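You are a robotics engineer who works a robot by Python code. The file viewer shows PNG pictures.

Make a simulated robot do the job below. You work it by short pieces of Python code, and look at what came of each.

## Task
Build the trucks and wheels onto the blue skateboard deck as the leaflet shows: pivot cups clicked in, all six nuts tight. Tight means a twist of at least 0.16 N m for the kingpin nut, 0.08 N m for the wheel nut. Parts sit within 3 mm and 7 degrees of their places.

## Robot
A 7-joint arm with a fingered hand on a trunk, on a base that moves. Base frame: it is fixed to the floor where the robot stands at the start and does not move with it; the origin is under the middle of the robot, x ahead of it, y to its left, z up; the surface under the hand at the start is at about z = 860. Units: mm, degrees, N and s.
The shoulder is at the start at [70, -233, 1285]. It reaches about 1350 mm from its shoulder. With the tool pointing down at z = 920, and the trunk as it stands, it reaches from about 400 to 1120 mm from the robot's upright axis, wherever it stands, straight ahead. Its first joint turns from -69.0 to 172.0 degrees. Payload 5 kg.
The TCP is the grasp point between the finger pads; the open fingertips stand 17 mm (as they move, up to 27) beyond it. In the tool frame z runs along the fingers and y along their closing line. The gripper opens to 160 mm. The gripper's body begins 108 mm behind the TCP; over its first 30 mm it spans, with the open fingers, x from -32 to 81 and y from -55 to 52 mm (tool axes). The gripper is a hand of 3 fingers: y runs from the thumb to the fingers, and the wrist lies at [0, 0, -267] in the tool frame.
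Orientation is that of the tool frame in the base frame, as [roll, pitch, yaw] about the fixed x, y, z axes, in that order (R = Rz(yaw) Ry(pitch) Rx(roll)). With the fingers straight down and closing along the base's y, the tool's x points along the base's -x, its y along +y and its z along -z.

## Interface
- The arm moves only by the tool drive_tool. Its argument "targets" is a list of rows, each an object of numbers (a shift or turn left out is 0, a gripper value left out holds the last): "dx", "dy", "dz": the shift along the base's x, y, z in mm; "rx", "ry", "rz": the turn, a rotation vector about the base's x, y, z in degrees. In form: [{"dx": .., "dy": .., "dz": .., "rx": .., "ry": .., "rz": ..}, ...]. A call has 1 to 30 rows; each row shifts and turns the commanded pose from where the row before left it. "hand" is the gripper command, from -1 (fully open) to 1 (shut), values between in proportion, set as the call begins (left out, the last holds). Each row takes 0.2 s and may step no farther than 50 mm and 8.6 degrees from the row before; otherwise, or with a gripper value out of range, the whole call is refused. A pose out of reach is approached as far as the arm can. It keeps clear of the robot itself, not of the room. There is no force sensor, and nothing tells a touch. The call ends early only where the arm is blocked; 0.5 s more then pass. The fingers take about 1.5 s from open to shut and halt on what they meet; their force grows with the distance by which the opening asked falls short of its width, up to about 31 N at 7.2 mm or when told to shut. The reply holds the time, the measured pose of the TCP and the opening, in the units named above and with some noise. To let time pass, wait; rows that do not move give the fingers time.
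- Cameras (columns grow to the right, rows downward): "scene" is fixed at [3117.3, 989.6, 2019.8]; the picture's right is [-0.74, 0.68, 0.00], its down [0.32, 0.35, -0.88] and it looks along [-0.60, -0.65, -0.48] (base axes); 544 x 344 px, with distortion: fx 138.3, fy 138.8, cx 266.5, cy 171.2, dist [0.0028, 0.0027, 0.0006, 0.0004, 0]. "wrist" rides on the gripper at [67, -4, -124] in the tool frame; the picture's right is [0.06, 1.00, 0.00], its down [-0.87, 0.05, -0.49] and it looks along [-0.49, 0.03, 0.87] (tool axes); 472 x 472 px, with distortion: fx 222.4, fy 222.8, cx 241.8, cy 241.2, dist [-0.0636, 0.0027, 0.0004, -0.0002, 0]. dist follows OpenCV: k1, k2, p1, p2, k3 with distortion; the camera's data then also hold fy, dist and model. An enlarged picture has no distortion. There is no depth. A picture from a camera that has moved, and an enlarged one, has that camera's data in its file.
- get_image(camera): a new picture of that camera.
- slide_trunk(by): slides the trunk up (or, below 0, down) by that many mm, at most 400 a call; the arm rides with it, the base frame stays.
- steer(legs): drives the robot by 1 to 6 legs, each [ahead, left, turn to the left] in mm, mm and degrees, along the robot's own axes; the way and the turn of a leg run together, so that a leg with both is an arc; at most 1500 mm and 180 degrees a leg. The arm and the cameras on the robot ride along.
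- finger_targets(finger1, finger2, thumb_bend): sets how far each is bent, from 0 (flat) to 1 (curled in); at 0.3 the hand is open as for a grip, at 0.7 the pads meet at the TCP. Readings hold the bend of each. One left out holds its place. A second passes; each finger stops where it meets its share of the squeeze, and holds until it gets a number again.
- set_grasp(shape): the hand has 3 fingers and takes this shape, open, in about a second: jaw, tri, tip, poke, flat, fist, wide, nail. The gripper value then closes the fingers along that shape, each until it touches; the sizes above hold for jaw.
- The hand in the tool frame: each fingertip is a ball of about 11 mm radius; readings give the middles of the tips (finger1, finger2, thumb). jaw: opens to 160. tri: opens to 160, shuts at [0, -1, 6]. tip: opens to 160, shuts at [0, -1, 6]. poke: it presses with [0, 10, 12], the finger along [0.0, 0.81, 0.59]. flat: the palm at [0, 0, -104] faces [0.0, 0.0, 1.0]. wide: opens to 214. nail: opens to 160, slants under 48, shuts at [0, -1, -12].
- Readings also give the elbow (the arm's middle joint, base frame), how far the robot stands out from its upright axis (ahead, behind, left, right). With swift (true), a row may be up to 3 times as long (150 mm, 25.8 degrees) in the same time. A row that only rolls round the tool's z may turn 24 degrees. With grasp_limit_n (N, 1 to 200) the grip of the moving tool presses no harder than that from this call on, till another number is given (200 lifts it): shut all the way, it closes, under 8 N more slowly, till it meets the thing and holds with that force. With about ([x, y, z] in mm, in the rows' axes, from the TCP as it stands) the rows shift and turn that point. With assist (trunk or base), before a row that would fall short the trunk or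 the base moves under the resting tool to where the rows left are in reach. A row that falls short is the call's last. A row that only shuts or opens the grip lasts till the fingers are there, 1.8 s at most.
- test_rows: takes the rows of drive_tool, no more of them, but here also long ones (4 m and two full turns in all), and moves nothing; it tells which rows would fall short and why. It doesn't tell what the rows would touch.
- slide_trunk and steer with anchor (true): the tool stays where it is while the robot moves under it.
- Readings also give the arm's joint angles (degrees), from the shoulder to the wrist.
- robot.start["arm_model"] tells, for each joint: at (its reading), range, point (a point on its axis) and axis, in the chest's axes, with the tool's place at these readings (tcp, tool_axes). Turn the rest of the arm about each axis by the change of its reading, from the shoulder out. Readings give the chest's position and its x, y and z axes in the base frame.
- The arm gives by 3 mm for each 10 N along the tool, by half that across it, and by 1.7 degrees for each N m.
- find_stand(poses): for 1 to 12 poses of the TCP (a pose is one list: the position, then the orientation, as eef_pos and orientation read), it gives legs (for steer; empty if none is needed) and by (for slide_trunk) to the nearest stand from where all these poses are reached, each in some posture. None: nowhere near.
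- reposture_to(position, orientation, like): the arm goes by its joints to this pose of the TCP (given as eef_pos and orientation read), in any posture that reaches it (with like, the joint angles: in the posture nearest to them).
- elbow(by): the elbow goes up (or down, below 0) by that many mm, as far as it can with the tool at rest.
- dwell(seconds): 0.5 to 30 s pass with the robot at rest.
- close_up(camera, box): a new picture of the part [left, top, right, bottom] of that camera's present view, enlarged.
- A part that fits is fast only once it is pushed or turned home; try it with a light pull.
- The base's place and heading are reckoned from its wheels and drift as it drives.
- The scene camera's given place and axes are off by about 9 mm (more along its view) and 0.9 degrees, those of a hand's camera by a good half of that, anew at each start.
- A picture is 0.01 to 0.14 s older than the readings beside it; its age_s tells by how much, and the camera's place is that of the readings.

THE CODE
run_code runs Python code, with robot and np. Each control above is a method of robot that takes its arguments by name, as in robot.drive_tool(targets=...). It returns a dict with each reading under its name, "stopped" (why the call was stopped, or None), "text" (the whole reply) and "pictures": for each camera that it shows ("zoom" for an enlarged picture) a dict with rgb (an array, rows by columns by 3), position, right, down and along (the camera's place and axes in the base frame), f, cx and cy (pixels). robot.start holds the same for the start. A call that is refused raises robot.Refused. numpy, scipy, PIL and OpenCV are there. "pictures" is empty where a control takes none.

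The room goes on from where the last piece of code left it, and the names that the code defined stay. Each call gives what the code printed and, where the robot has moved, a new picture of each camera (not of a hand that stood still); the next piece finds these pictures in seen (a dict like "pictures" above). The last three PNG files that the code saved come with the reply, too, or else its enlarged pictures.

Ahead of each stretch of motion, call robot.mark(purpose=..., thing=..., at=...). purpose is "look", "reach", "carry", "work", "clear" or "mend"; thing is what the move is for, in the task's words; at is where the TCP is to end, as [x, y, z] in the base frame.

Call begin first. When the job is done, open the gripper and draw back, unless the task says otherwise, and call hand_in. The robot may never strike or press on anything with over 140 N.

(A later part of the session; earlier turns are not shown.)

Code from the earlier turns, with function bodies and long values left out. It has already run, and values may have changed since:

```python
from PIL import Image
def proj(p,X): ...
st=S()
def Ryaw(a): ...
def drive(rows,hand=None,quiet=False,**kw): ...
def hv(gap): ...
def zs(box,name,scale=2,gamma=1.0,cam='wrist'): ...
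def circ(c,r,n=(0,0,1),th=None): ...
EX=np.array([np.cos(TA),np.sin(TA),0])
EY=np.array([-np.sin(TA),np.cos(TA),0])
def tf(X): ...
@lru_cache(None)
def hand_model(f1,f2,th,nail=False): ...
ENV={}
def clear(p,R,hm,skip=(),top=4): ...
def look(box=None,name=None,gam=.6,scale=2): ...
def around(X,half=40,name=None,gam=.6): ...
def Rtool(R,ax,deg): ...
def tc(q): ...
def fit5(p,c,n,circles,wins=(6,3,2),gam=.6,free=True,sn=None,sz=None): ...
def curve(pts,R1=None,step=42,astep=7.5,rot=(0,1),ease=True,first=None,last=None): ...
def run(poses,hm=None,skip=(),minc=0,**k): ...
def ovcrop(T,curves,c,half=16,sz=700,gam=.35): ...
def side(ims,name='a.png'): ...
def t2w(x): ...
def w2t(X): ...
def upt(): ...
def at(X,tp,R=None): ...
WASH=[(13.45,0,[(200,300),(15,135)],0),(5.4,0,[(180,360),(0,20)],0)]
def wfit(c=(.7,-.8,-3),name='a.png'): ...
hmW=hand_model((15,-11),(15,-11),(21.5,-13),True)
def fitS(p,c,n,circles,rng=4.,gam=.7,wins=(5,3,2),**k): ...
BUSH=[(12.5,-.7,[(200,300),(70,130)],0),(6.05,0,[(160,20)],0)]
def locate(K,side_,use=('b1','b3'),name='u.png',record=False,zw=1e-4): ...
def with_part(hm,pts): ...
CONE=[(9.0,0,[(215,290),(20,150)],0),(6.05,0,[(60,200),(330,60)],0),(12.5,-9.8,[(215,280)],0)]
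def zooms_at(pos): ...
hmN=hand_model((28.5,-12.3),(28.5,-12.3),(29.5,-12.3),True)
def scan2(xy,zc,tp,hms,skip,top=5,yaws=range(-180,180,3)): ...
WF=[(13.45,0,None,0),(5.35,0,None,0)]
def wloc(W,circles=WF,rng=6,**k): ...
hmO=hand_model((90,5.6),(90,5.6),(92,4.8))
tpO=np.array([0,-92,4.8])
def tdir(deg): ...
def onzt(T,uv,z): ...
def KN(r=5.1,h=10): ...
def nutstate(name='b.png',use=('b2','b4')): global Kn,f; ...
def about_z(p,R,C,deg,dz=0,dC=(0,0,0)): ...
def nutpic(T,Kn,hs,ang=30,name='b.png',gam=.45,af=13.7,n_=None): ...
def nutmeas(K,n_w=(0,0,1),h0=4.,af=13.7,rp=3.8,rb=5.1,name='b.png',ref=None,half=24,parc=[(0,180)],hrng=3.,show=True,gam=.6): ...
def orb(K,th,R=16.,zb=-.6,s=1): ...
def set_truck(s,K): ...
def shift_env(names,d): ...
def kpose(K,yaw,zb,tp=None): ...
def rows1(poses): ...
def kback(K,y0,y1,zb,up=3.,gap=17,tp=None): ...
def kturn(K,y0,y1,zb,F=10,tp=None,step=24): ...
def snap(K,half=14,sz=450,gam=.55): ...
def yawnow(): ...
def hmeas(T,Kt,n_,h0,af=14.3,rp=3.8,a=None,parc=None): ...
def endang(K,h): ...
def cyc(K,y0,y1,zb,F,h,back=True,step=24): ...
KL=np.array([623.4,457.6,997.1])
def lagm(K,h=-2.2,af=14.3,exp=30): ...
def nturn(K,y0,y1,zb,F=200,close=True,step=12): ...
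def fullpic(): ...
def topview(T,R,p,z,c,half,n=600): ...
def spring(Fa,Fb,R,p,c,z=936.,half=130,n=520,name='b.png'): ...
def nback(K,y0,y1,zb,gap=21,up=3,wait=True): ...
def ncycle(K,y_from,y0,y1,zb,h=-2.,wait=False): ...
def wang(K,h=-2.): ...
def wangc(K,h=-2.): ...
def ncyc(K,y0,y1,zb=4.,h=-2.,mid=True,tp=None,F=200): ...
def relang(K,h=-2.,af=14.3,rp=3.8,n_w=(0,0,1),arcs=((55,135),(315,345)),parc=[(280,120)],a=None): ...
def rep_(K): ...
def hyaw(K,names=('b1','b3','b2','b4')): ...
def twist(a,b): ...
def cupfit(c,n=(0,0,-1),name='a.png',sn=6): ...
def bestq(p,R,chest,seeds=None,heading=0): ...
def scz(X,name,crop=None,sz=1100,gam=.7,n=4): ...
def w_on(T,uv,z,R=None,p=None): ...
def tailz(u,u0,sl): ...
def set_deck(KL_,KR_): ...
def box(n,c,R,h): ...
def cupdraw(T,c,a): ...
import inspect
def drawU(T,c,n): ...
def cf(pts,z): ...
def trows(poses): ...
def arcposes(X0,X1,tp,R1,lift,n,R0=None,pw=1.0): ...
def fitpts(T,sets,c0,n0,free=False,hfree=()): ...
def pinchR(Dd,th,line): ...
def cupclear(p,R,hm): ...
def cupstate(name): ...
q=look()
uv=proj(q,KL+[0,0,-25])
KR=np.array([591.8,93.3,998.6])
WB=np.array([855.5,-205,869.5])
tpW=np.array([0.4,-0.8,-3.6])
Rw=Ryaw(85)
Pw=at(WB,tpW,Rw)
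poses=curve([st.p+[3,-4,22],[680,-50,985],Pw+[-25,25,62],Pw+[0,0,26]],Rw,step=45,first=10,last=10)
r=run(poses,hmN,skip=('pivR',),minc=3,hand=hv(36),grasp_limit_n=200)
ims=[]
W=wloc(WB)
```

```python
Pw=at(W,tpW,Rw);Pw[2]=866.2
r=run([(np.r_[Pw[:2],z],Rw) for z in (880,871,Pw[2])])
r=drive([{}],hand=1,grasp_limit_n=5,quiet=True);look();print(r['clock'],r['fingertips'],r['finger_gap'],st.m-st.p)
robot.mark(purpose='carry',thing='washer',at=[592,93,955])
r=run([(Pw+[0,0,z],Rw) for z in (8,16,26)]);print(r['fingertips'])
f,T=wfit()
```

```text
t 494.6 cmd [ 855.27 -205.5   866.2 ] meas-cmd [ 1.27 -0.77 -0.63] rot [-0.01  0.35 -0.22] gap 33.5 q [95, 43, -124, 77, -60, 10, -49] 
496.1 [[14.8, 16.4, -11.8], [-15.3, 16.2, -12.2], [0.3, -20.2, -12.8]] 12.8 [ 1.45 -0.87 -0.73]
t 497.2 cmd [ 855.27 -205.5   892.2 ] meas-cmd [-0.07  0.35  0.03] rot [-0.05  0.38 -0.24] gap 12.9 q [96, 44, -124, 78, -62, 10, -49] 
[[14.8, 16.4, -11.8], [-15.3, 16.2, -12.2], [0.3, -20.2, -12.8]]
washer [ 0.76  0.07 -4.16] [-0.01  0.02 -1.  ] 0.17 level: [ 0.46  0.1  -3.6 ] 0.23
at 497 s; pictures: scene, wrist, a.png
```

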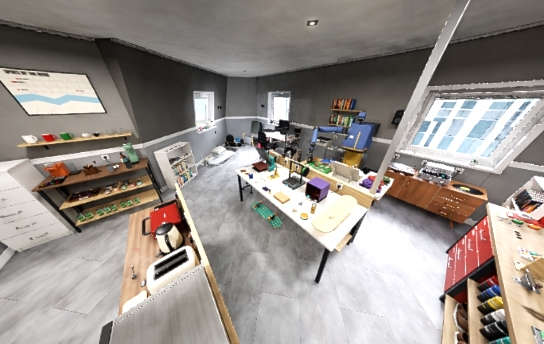

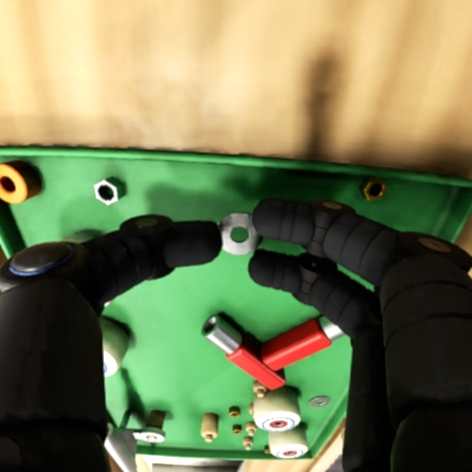

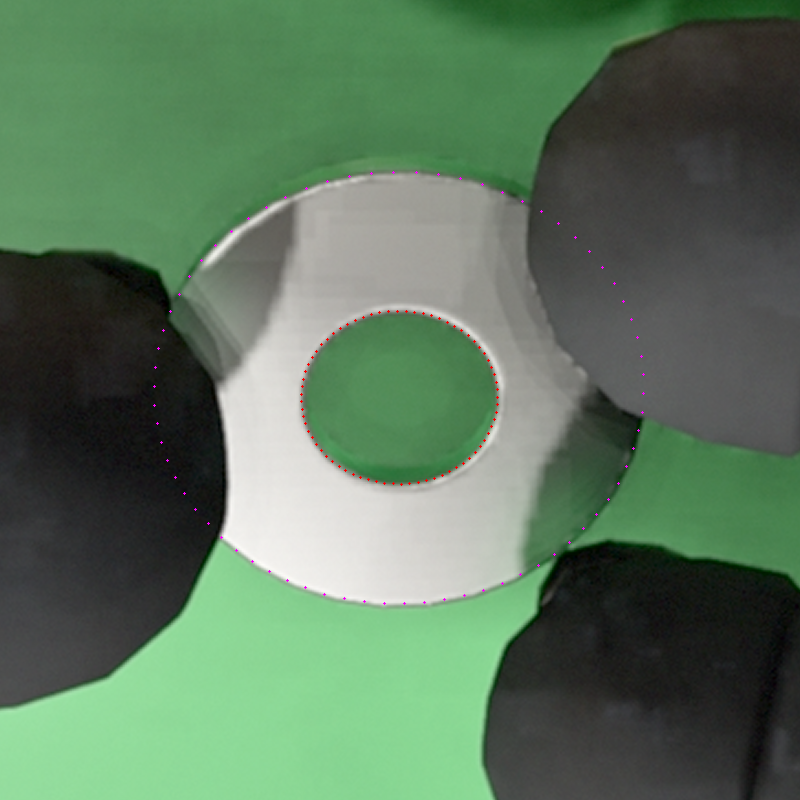

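```python
wT=np.array([0.6,0.1,-3.8])
Ph=at(KR+[0,0,11],wT,Rw)
poses=curve([st.p+[-12,12,40],[700,-30,1005],Ph+[14,-14,14],Ph],Rw,step=45,first=12,last=8)
r=run(poses,with_part(hmW,[[0,0,-3,2],[12,0,-3,2],[-12,0,-3,2]]),minc=2)
K=locate(KR,'R',('b4','b2','b3','b1'),'b.png')
q=around(KR+[0,0,4],30,'c.png');T=tc(q)
f,T_=wfit(wT)
```

```text
clear [(5.8, 'kingR', 'part', 12), (22.9, 'wallR', 'f12', 0), (29.0, 'floor', 'f12', 0)] 13
t 501.0 cmd [ 591.95   93.89 1005.8 ] meas-cmd [ 0.86 -0.02  0.75] rot [ 0.06  0.41 -0.29] gap 12.6 q [104, 38, -115, 126, -71, 0, 1] 
b4 55 25.2 ; b2 52 25.6 ; b3 39 26.5 ; b1 8 21.4 REJECT; kingpin top [592.79  93.04 998.08] [0.12, 0.27, 0.3]
washer [ 0.95 -0.13 -4.9 ] [-0.03  0.01 -1.  ] 0.19 level: [ 0.39 -0.09 -3.77] 0.24
at 501 s; pictures: scene, wrist, b.png, c.png, a.png
```

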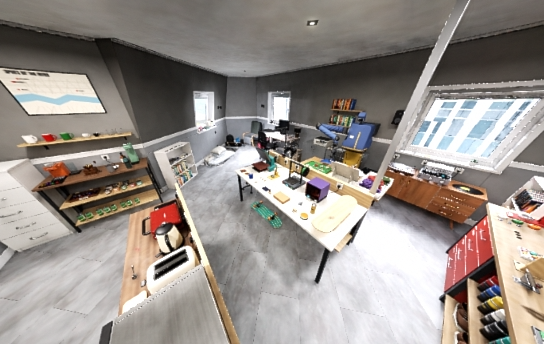

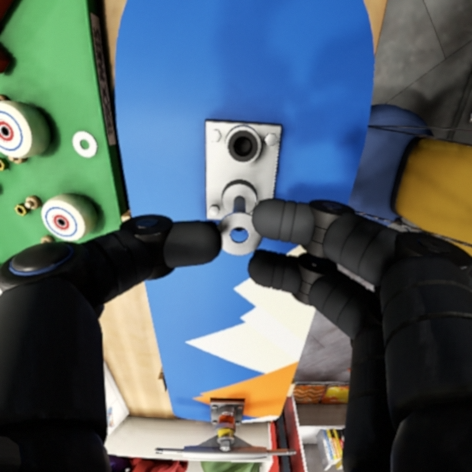

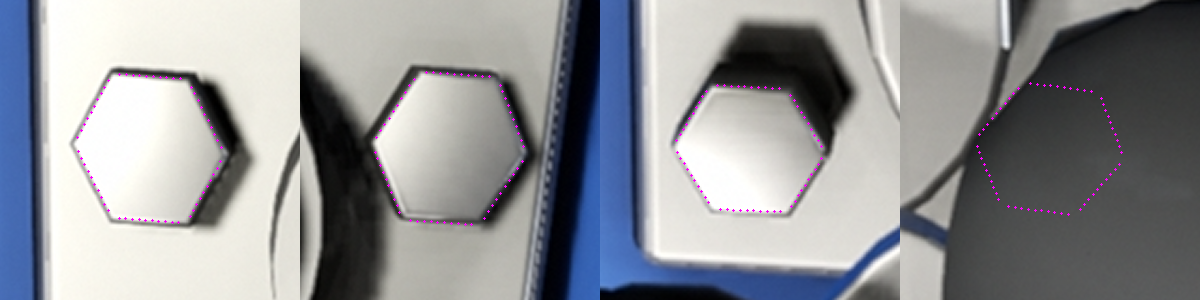

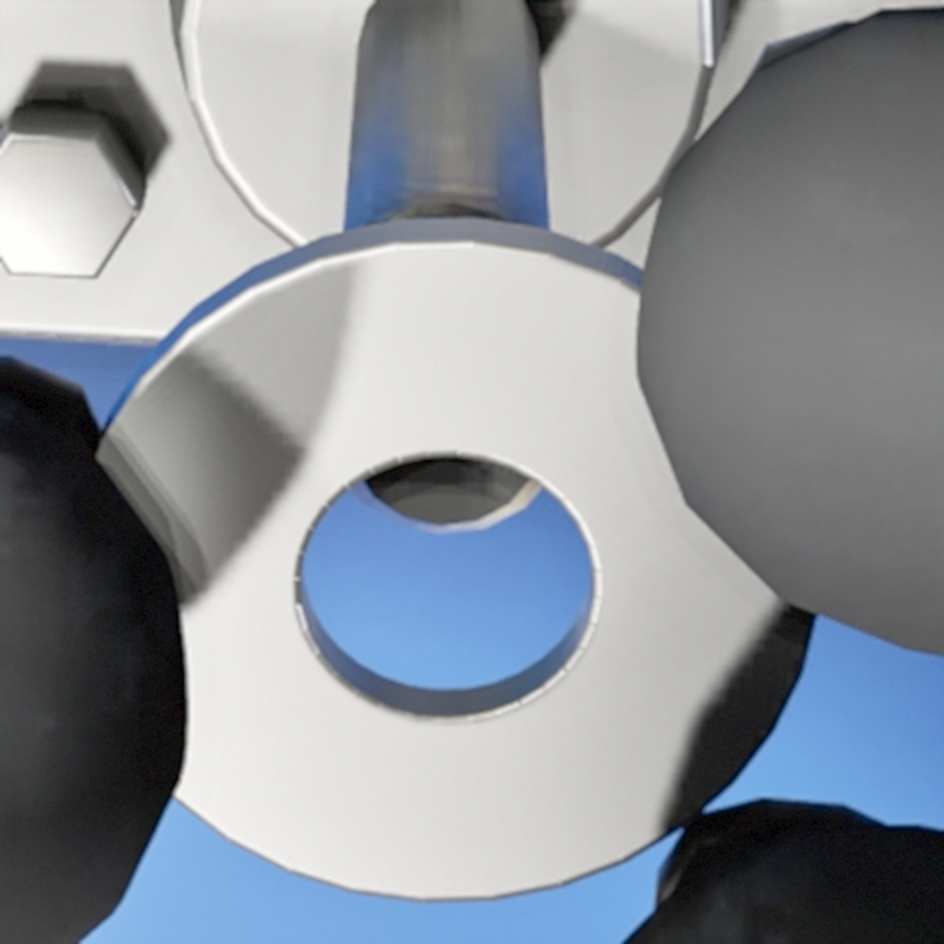

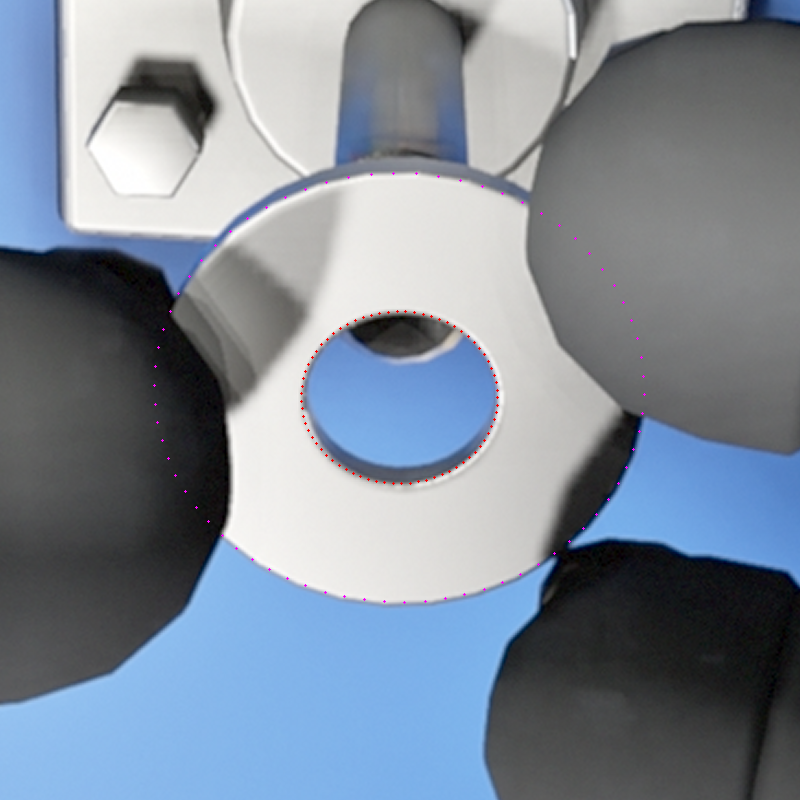

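```python
wT=np.array([0.5,-0.1,-3.9])
e=w_on(T,np.array([447,525])/2.,K[2]);print(e-3.8*EY,K)
Kt=(K+np.r_[(e-3.8*EY)[:2],K[2]])/2
P1=at(Kt+[0,0,2.8],wT)
r=run([(st.p+(P1-st.p)*[1,1,.5],Rw),(P1,Rw)])
q=around(Kt,25,'c.png');T=tc(q)
K=locate(K,'R',('b4','b2','b3'),None);print(t2w(wT))
p_=fit5(T,w2t(K),upt(),[(3.8,0,[(0,180)],0)],free=False,wins=(8,4,2),sz=.01);print(t2w(p_['c']))
side([ovcrop(T,p_['curves']+[proj(T,circ(wT,5.4,upt()))],p_['c'],10,700,.6)],'a.png')
```

```text
[591.78  92.93 998.08] [592.79  93.04 998.08]
t 502.1 cmd [592.23  93.49 996.98] meas-cmd [-0.19  0.43  0.79] rot [-0.02  0.4  -0.22] gap 12.6 q [103, 38, -115, 126, -70, -1, 1] 
b4 44 23.5 ; b2 40 23.5 ; b3 48 26.8 ; kingpin top [592.85  92.12 997.99] [0.14, 0.32, 0.33]
[ 592.29   92.98 1000.88]
[592.76  92.06 997.99]
at 502 s; pictures: scene, wrist, c.png, a.png
```

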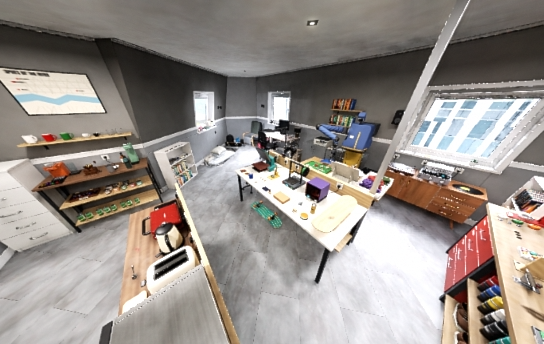

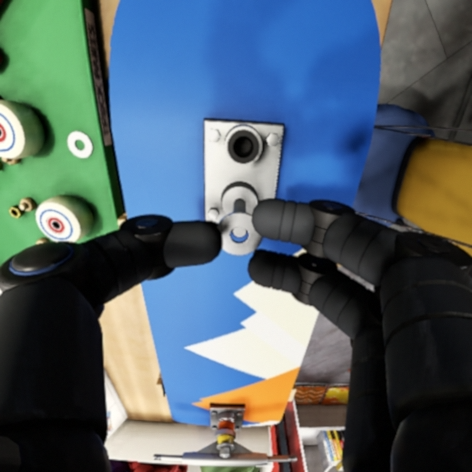

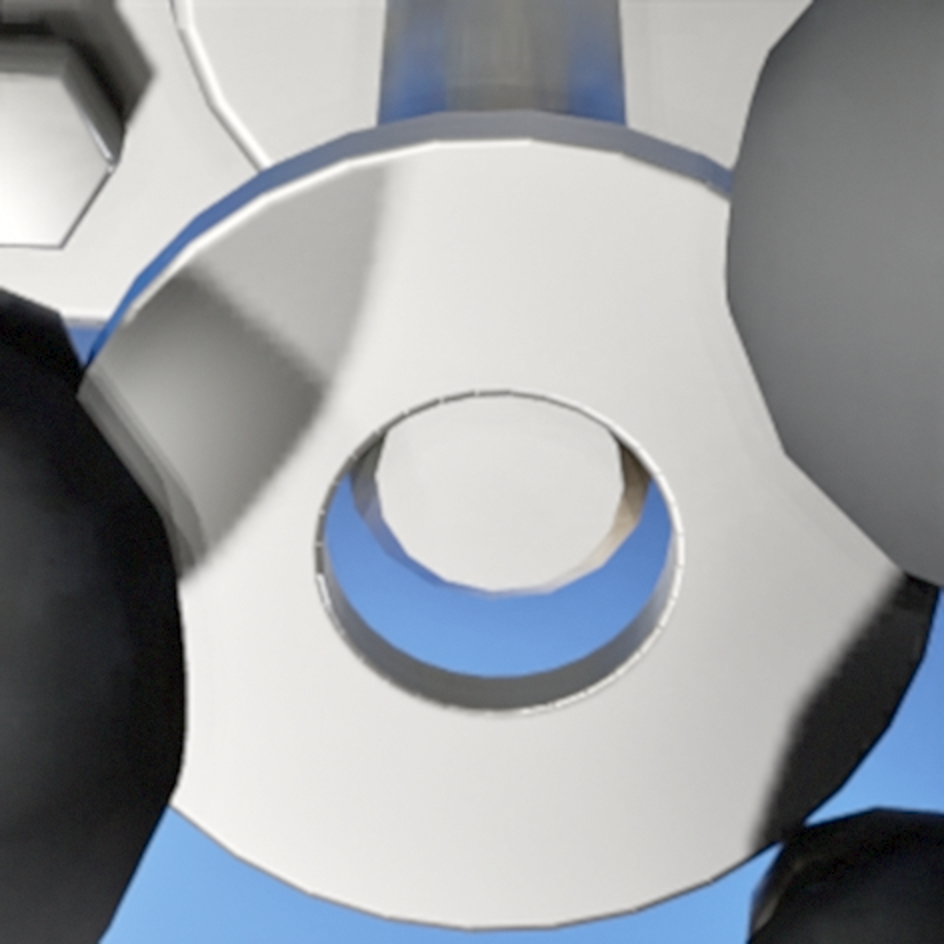

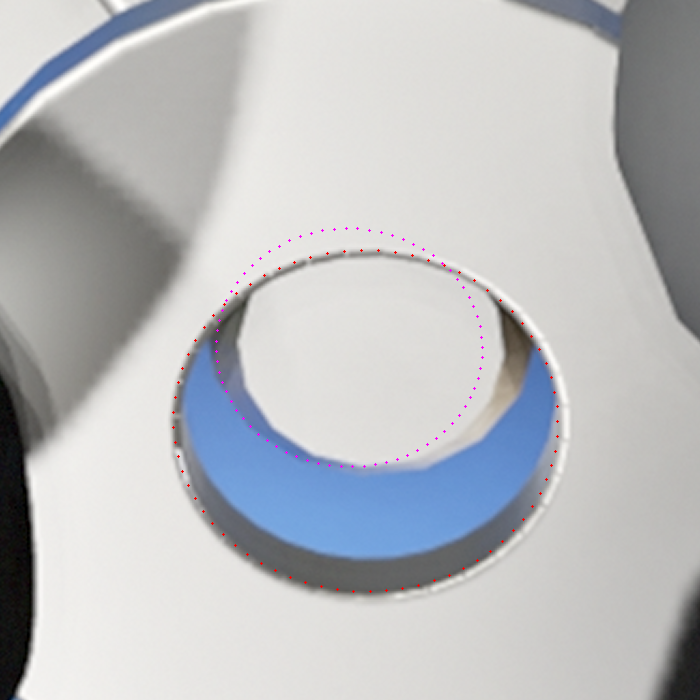

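```python
P1=st.p+[0,-.75,0]
r=run([(P1+[0,0,-2],Rw),(P1+[0,0,-8],Rw)])
q=around(Kt,25,'c.png');T=tc(q);print(r['fingertips'])
assert abs((st.m-st.p)[2])<2.5
r=run([(P1+[0,0,-z],Rw) for z in (20,32,38,41)])
f,T_=wfit(wT)
```

```text
t 502.7 cmd [592.23  92.74 988.98] meas-cmd [ 0.49 -0.15 -0.32] rot [-0.03  0.44 -0.28] gap 12.6 q [102, 38, -115, 125, -70, -2, 0] 
[[14.8, 16.4, -11.8], [-15.3, 16.2, -12.2], [0.3, -20.2, -12.8]]
t 503.9 cmd [592.23  92.74 955.98] meas-cmd [-0.93  1.02  0.56] rot [-0.04  0.44 -0.17] gap 12.6 q [100, 37, -117, 124, -68, -5, 0] 
washer [ 0.52 -0.14 -4.06] [-0. -0. -1.] 0.2 level: [ 0.5  -0.14 -4.01] 0.19
at 504 s; pictures: scene, wrist, c.png, a.png
```

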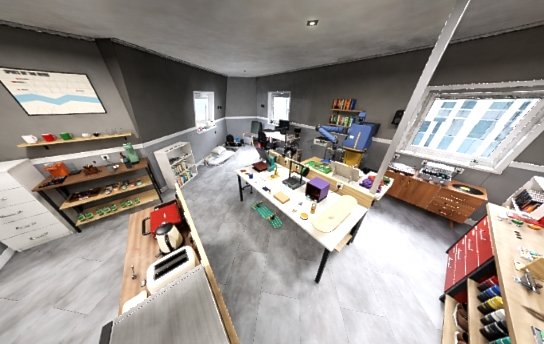

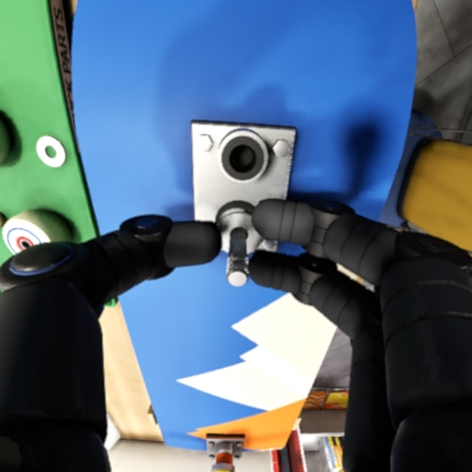

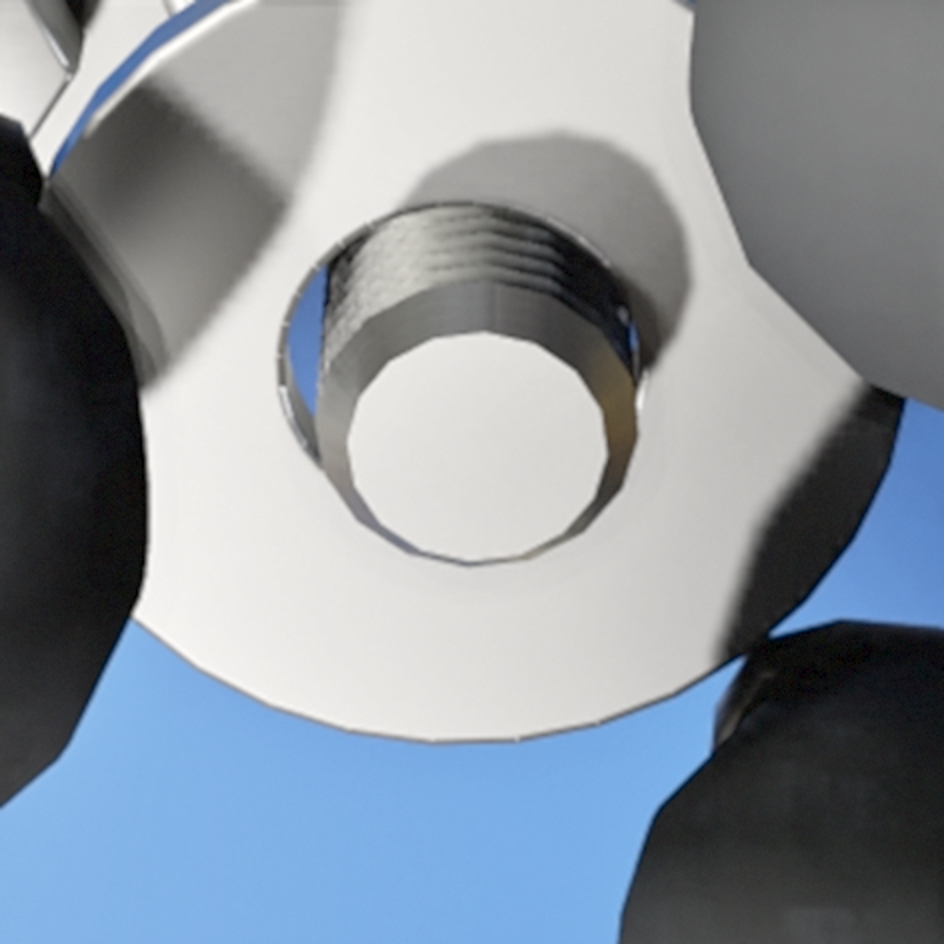

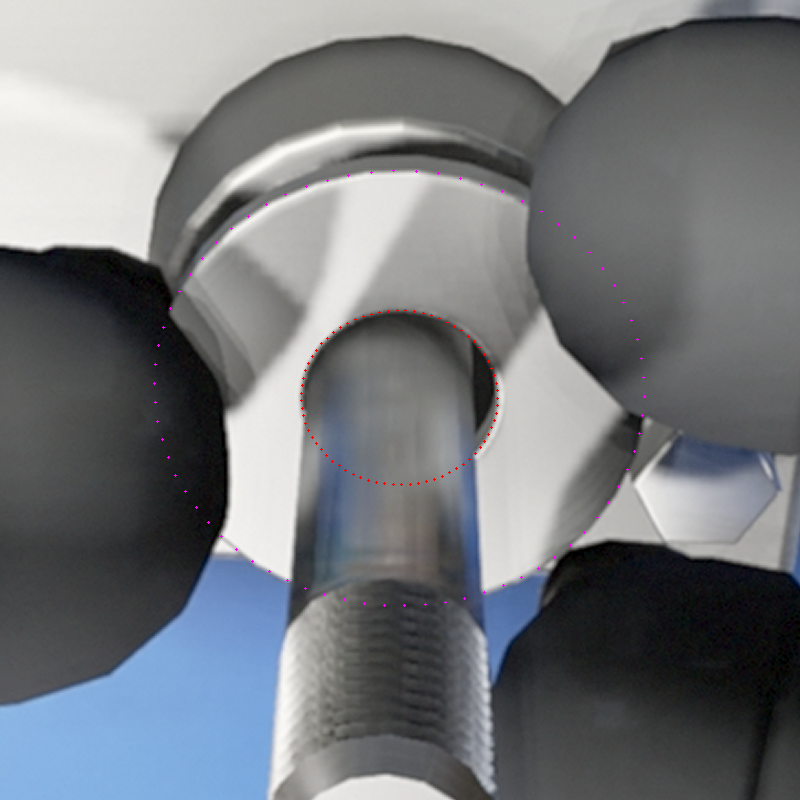

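```python
robot.mark(purpose='clear',thing='washer',at=(st.p+[0,0,60]).tolist())
r=run([(st.p+[0,0,-1.5],Rw),(st.p+[0,0,-1.5],Rw)],hand=hv(30),grasp_limit_n=200)
r=run([(st.p+[0,0,z],Rw) for z in (12,36,58)])
q=around(KR-[0,0,42],45,'a.png')
print({k:ENV[k] for k in('bushB','knutA','wheelC','wheelD')},tf(np.r_[997,-237,0]) if True else '')
hmB=hand_model((23.5,6),(23.5,6),(26.5,5));hmB2=hand_model((26,6),(26,6),(26,5))
out=[]
for da in range(-30,1,3):
    for db in range(0,22,3):
        X=np.array([997,-237,0.])+da*EX+db*EY
        if np.hypot(*(X[:2]-[965.5,-171.7]))<41 or np.hypot(*(X[:2]-[936.2,-227]))<23: continue
        for nm,tp,hm in(('3',np.array([0,-1.5,5.5]),hmB),('f1',np.array([7.5,0,5.5]),hmB2),('f2',np.array([-7.5,0,5.5]),hmB2)):
            s=scan2(X[:2],880.5,tp,[hm],['bushB'],top=1,yaws=range(-110,200,10))[0];out.append((s[0],nm,da,db,s[1:]))
for nm in('3','f1','f2'): print(*sorted([o for o in out if o[1]==nm],reverse=True)[:5],sep='\n')
```

```text
t 504.8 cmd [592.23  92.74 954.48] meas-cmd [0.92 0.18 0.59] rot [-0.01  0.41 -0.24] gap 22.8 q [100, 37, -117, 124, -68, -5, -1] 
t 505.9 cmd [ 592.23   92.74 1012.48] meas-cmd [ 0.4   0.71 -0.08] rot [ 0.    0.31 -0.21] gap 27.7 q [105, 38, -115, 126, -71, 0, 1] 
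{'bushB': ('cyl', array([ 997, -237]), 12.5, 867.8, 884), 'knutA': ('cyl', array([ 936.2, -227. ]), 8, 867.8, 878), 'wheelC': ('cyl', array([ 965.5, -171.7]), 27, 867.8, 901), 'wheelD': ('cyl', array([989.5, -86.3]), 27, 867.8, 901)} [1013.86 -149.2     0.  ]
(2.2, '3', -27, 21, (-100, 'knutA', 'th2'))
(2.2, '3', -30, 18, (-110, 'wallR', 'f22'))
(1.1, '3', -27, 18, (-110, 'wallF', 'f12'))
(1.0, '3', -30, 21, (-100, 'knutA', 'th2'))
(0.9, '3', -21, 21, (110, 'wallR', 'f12'))
(1.7, 'f1', -15, 21, (120, 'wheelC', 'f22'))
(1.3, 'f1', -18, 21, (120, 'knutA', 'f22'))
(1.3, 'f1', -21, 15, (110, 'knutA', 'f22'))
(1.1, 'f1', -18, 15, (110, 'wallF', 'th2'))
(0.7, 'f1', -21, 21, (120, 'knutA', 'f22'))
(2.3, 'f2', -30, 15, (-100, 'knutA', 'th2'))
(1.5, 'f2', -30, 12, (-110, 'wallF', 'f12'))
(1.3, 'f2', -27, 18, (-90, 'wheelC', 'f12'))
(1.3, 'f2', -27, 15, (-100, 'wallF', 'f12'))
(1.1, 'f2', -30, 18, (-100, 'wheelC', 'th2'))
at 506 s; pictures: scene, wrist, a.png
```

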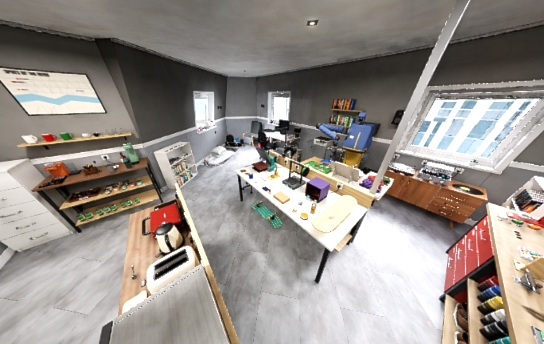

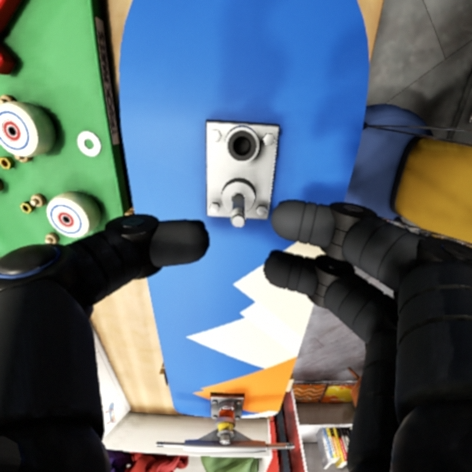

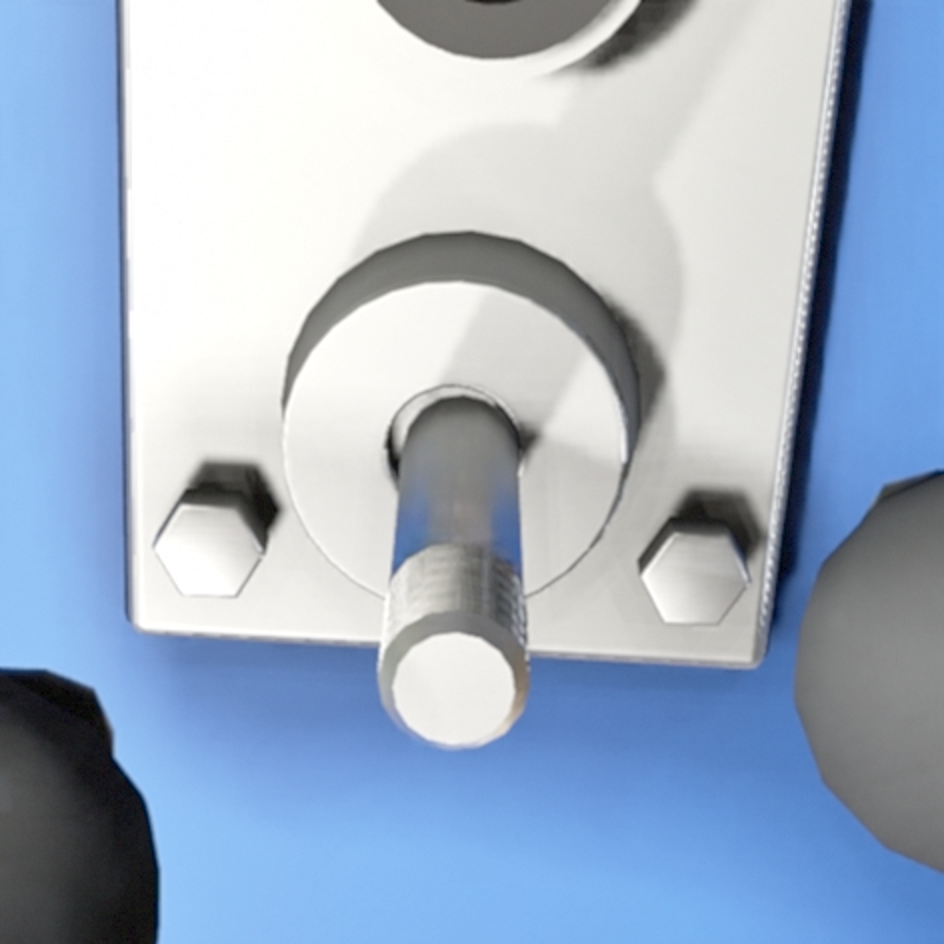

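```python
r=robot.set_grasp(shape='jaw');st.last=r;print(r['clock'],r['fingertips'],tpO)
Rd=Rtool(Ryaw(88),[1,0,0],-14)
BB=np.array([997,-237,883.5]);Ph=at(BB+[0,0,24],tpO,Rd)
print(Rd.as_matrix(),Ph,clear(at(BB+[0,0,8],tpO,Rd),Rd,hmO,skip=('bushB',)))
poses=curve([st.p+[50,-25,8],[800,-130,985],Ph],Rd,step=48,first=16,last=12)
robot.mark(purpose='reach',thing='orange bushing',at=at(BB+[0,0,8],tpO,Rd).tolist())
r=run(poses,hmO,minc=5)
q=around(BB,45,'a.png');T=tc(q)
q=look();Image.fromarray((255*(q['rgb']/255.)**.7).astype(np.uint8)).resize((944,944),Image.BICUBIC).save('b.png')
```

```text
506.8 [[15.4, 89.5, 7.2], [-15.0, 89.1, 7.4], [-0.3, -89.2, 5.1]] [  0.  -92.    4.8]
[[-0.03 -0.97 -0.24]
 [-1.    0.03  0.01]
 [ 0.    0.24 -0.97]] [ 908.95 -233.93  934.41] [(8.3, 'wallR', 'th2'), (10.9, 'wallF', 'th2'), (12.0, 'floor', 'th2'), (15.0, 'bench', 'th2')]
clear [(12.5, 'bushB', 'th2', 12), (16.4, 'wheelC', 'th2', 10), (18.0, 'kingR', 'f22', 2)] 13
t 510.5 cmd [ 908.95 -233.93  934.41] meas-cmd [0.47 0.26 0.29] rot [-0.16  0.05 -0.07] gap 159.8 q [95, 28, -133, 48, -76, 35, -70]
at 510 s; pictures: scene, wrist, a.png, b.png
```

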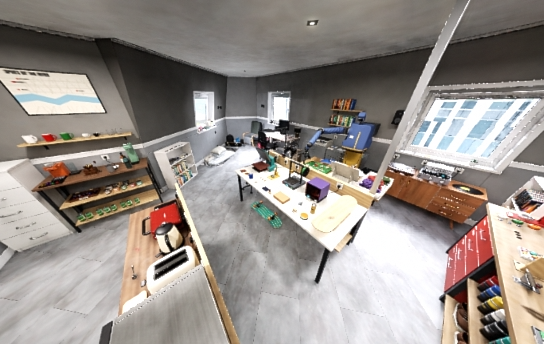

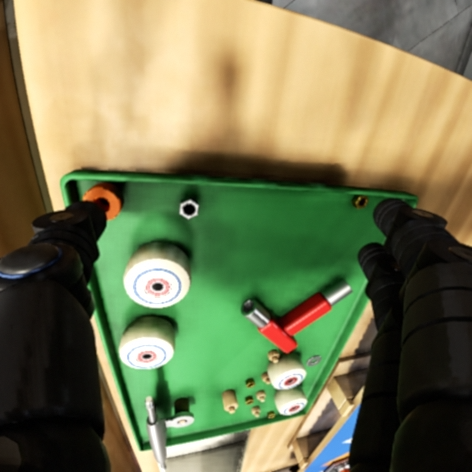

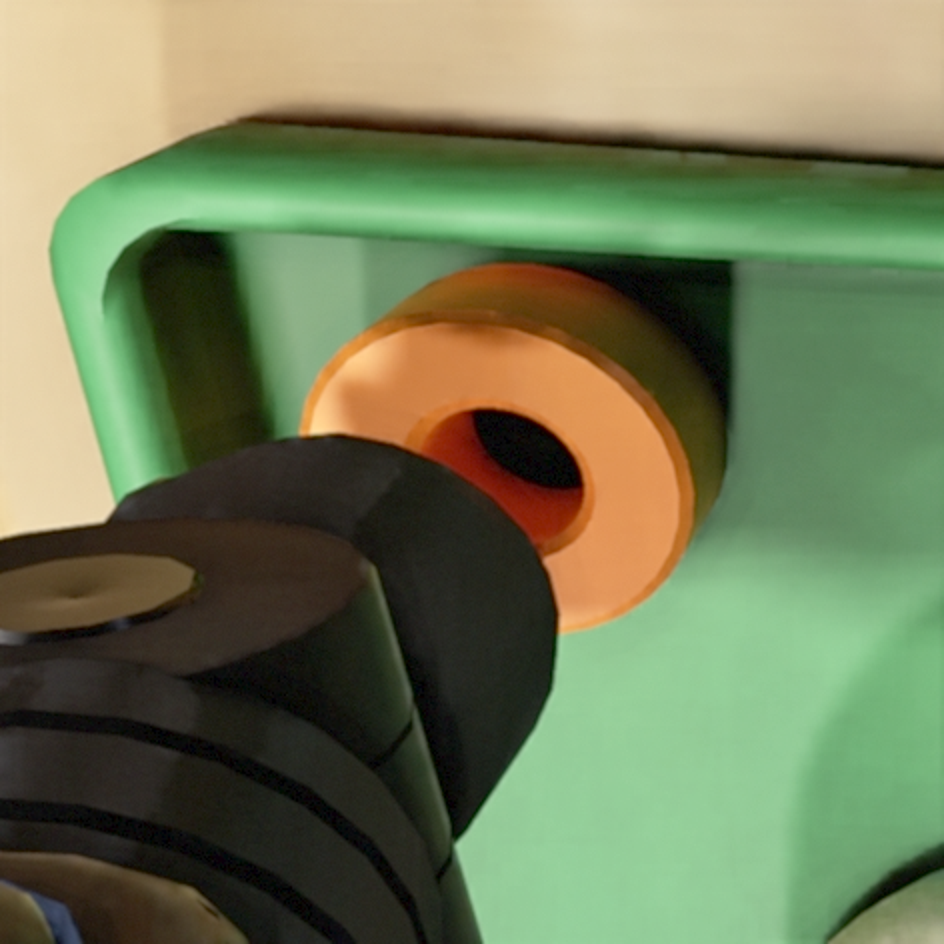

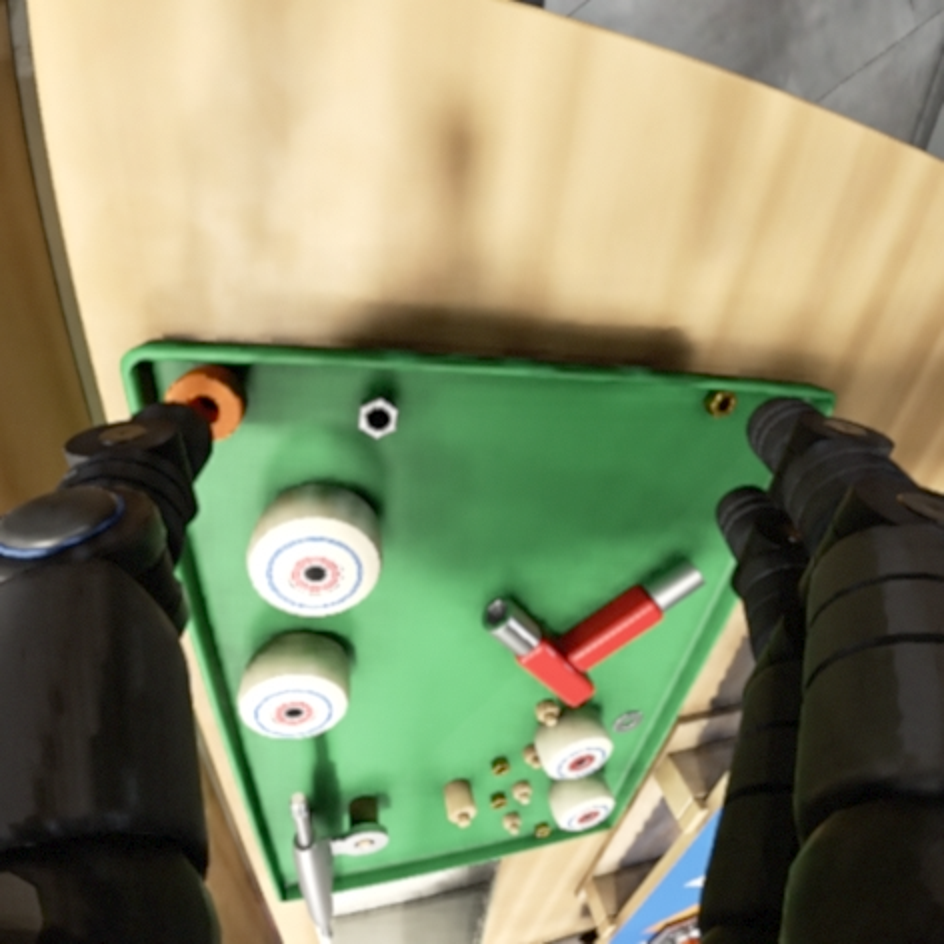

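```python
f=fitS(T,w2t(BB),upt(),[(12.5,-0.7,[(200,70)],0),(6.05,0,[(210,50)],0)],free=False,rng=5,gam=.7);BB=t2w(f['c']);print(BB,f['res'])
ims=[ovcrop(T,f['curves'],f['c'],20,500,.7)]
q=around([936.2,-227,878],30);T=tc(q);f=fitS(T,w2t([936.2,-227,878]),upt(),[(5.1,0,None,0)],free=False,rng=5,gam=.7,sz=.3);KA=t2w(f['c']);print(KA);ims.append(ovcrop(T,f['curves'],f['c'],20,500,.7))
q=around([965.5,-171.7,901],50,'b.png');T=tc(q);f=fitS(T,w2t([965.5,-171.7,901]),upt(),[(4.5,0,None,0)],free=False,rng=5,gam=.7,sz=.3);WC=t2w(f['c']);print(WC);ims.append(ovcrop(T,f['curves']+[proj(T,circ(f['c']-12*upt(),27,upt()))],f['c'],35,500,.7))
side(ims,'a.png');print(r['fingertips'],t2w(np.array(r['fingertips'][2])))
```

```text
[ 996.79 -237.3   881.42] 0.2806295729708316
[ 935.99 -226.81  874.89]
[ 965.92 -174.87  902.51]
[[15.3, 90.2, 6.1], [-15.2, 91.2, 6.4], [0.3, -91.8, 5.2]] [ 996.7  -237.29  907.16]
at 510 s; pictures: b.png, a.png
```

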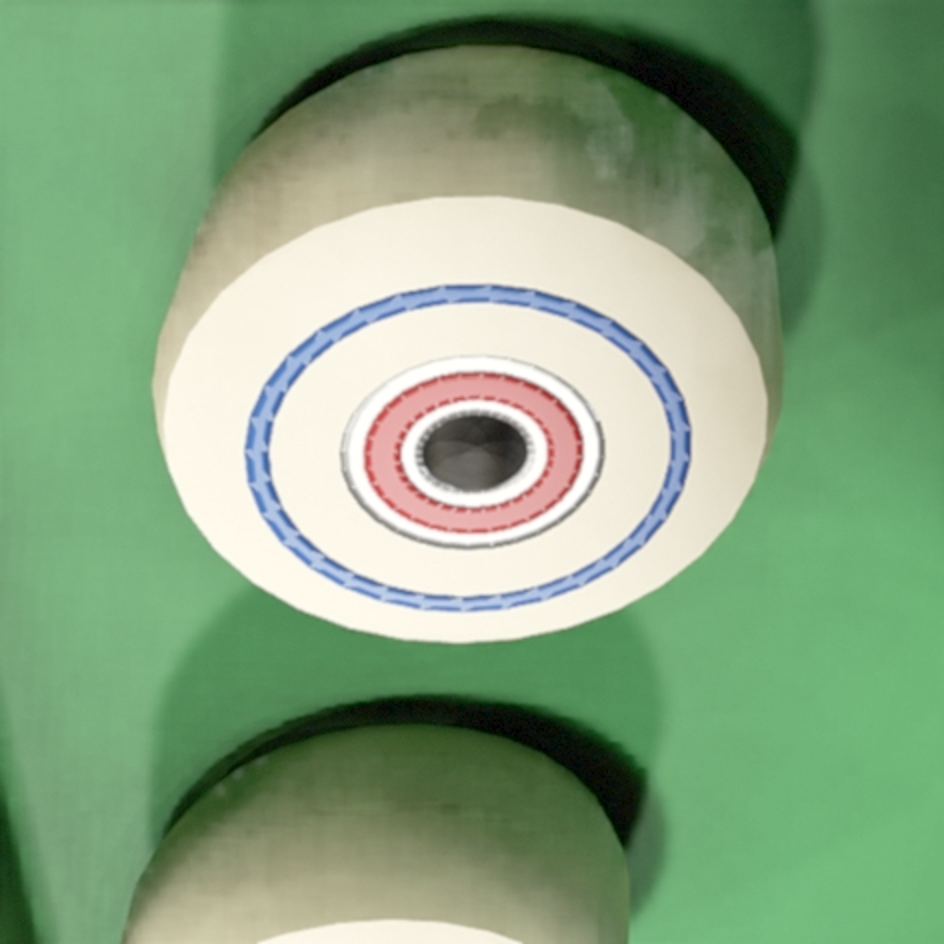

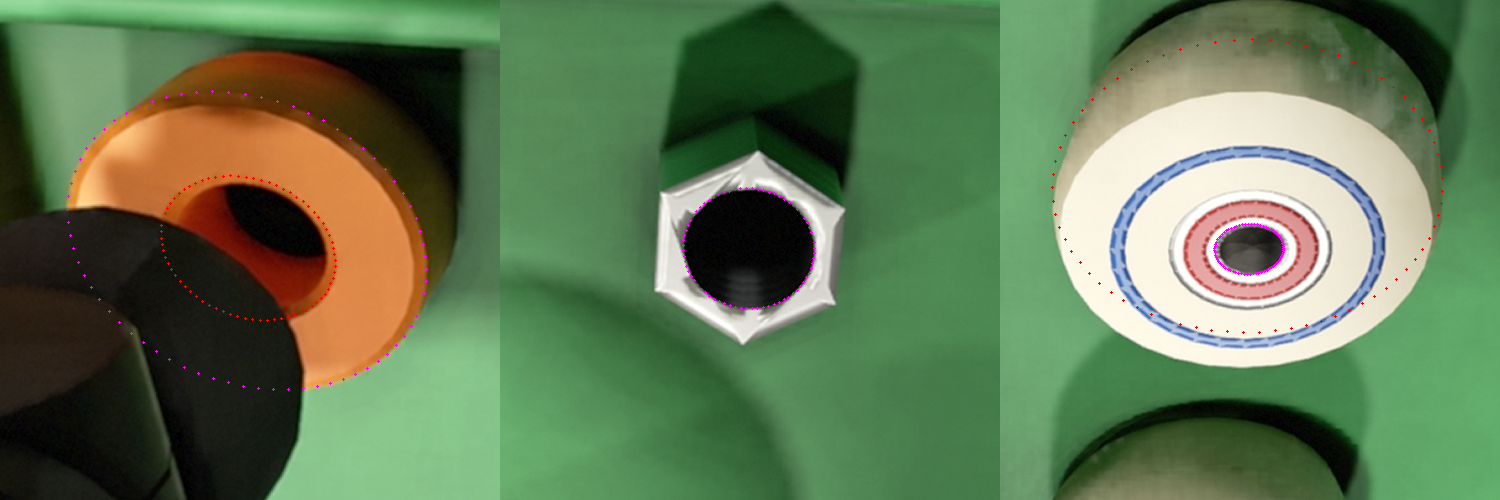

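```python
th_t=np.array([0.1,-91.8,5.1]);WC=np.array([965.8,-173.3]);KA2=np.array([936,-227.4])
u=(KA2-WC)/np.linalg.norm(KA2-WC);G=WC+u*40.6;tng=np.array([u[1],-u[0]]);tng*=np.sign(-tng[0]);print(G,tng,np.linalg.norm(KA2-WC))
zb=889.4
P=lambda xy,z=zb:(at([xy[0],xy[1],z],th_t,Rd),Rd)
robot.mark(purpose='work',thing='orange bushing',at=P(G+tng*40)[0].tolist())
pts=[BB[:2]+(G-tng*18-BB[:2])*k for k in(.2,.45,.72,1)]
r=run([P(BB,897),P(BB,891),P(BB)]+[P(x) for x in pts]);print(r['fingertips'])
q=around(np.r_[pts[-1],882],60,'a.png');T=tc(q)
```

```text
[ 946.21 -208.86] [-0.88  0.48] 61.76447198835263
t 512.3 cmd [ 874.2  -214.38  916.56] meas-cmd [ 1.03 -0.09  0.13] rot [-0.28 -0.09 -0.15] gap 159.8 q [96, 32, -129, 59, -74, 28, -63] 
[[15.3, 90.2, 6.1], [-15.2, 91.2, 6.4], [0.3, -91.8, 5.2]]
at 512 s; pictures: scene, wrist, a.png
```

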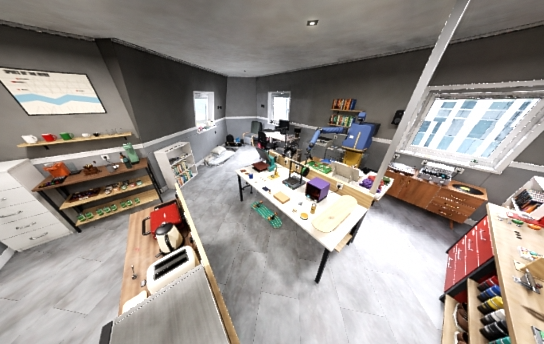

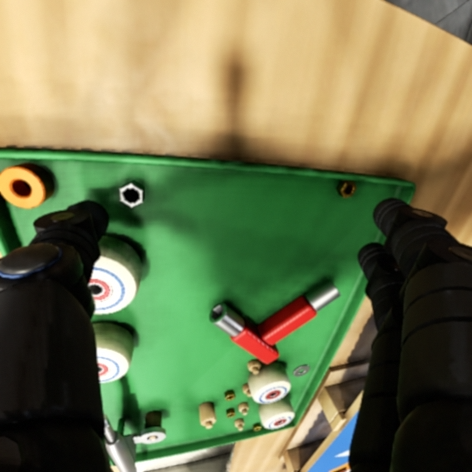

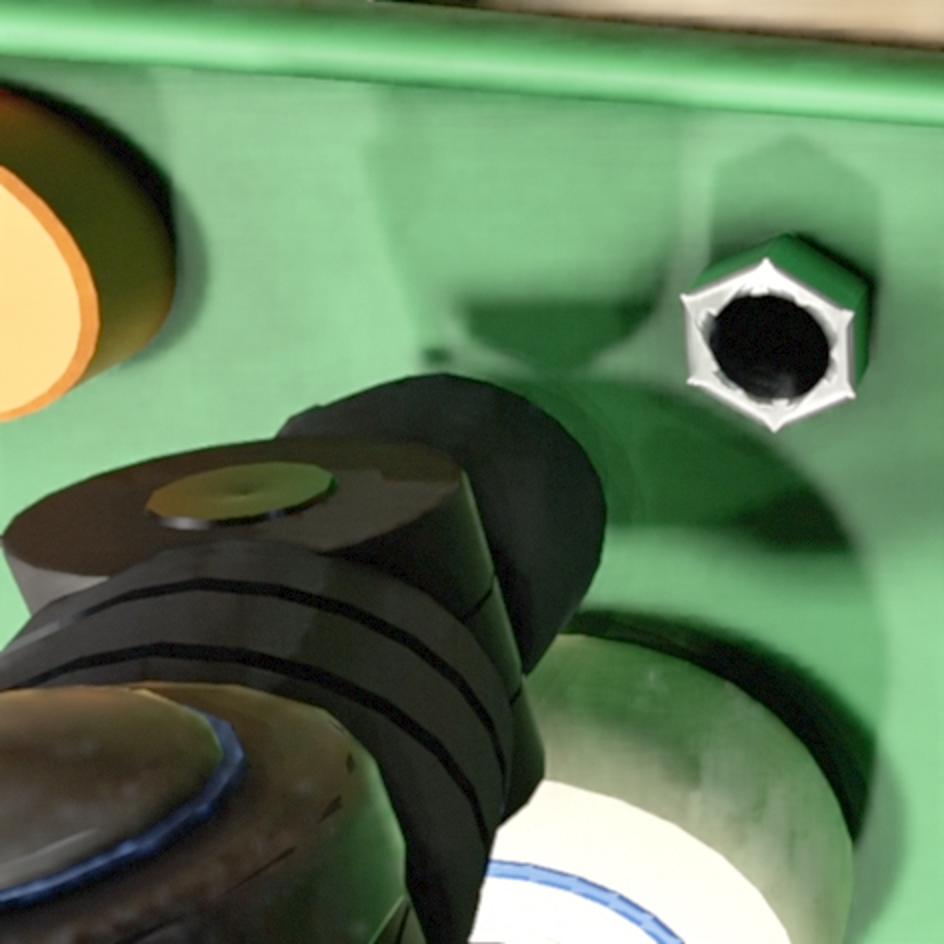

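```python
q=look();uv=proj(q,BB);print(uv)
q=look([0,uv[1]-40,80,uv[1]+40],'b.png');T=tc(q)
f=fitS(T,w2t(BB+[-3,2,0]),upt(),[(12.5,-0.7,None,0),(6.05,0,None,0)],free=False,rng=7,gam=.7);print(t2w(f['c']),f['res'],BB)
side([ovcrop(T,f['curves'],f['c'],22,700,.7)],'a.png')
scz([975,-225,885],'c.png',crop=90)
```

```text
[ 25.4  188.54]
[ 999.7  -236.01  878.82] 0.44662949843654387 [ 996.79 -237.3   881.42]
at 512 s; pictures: b.png, a.png, c.png
```

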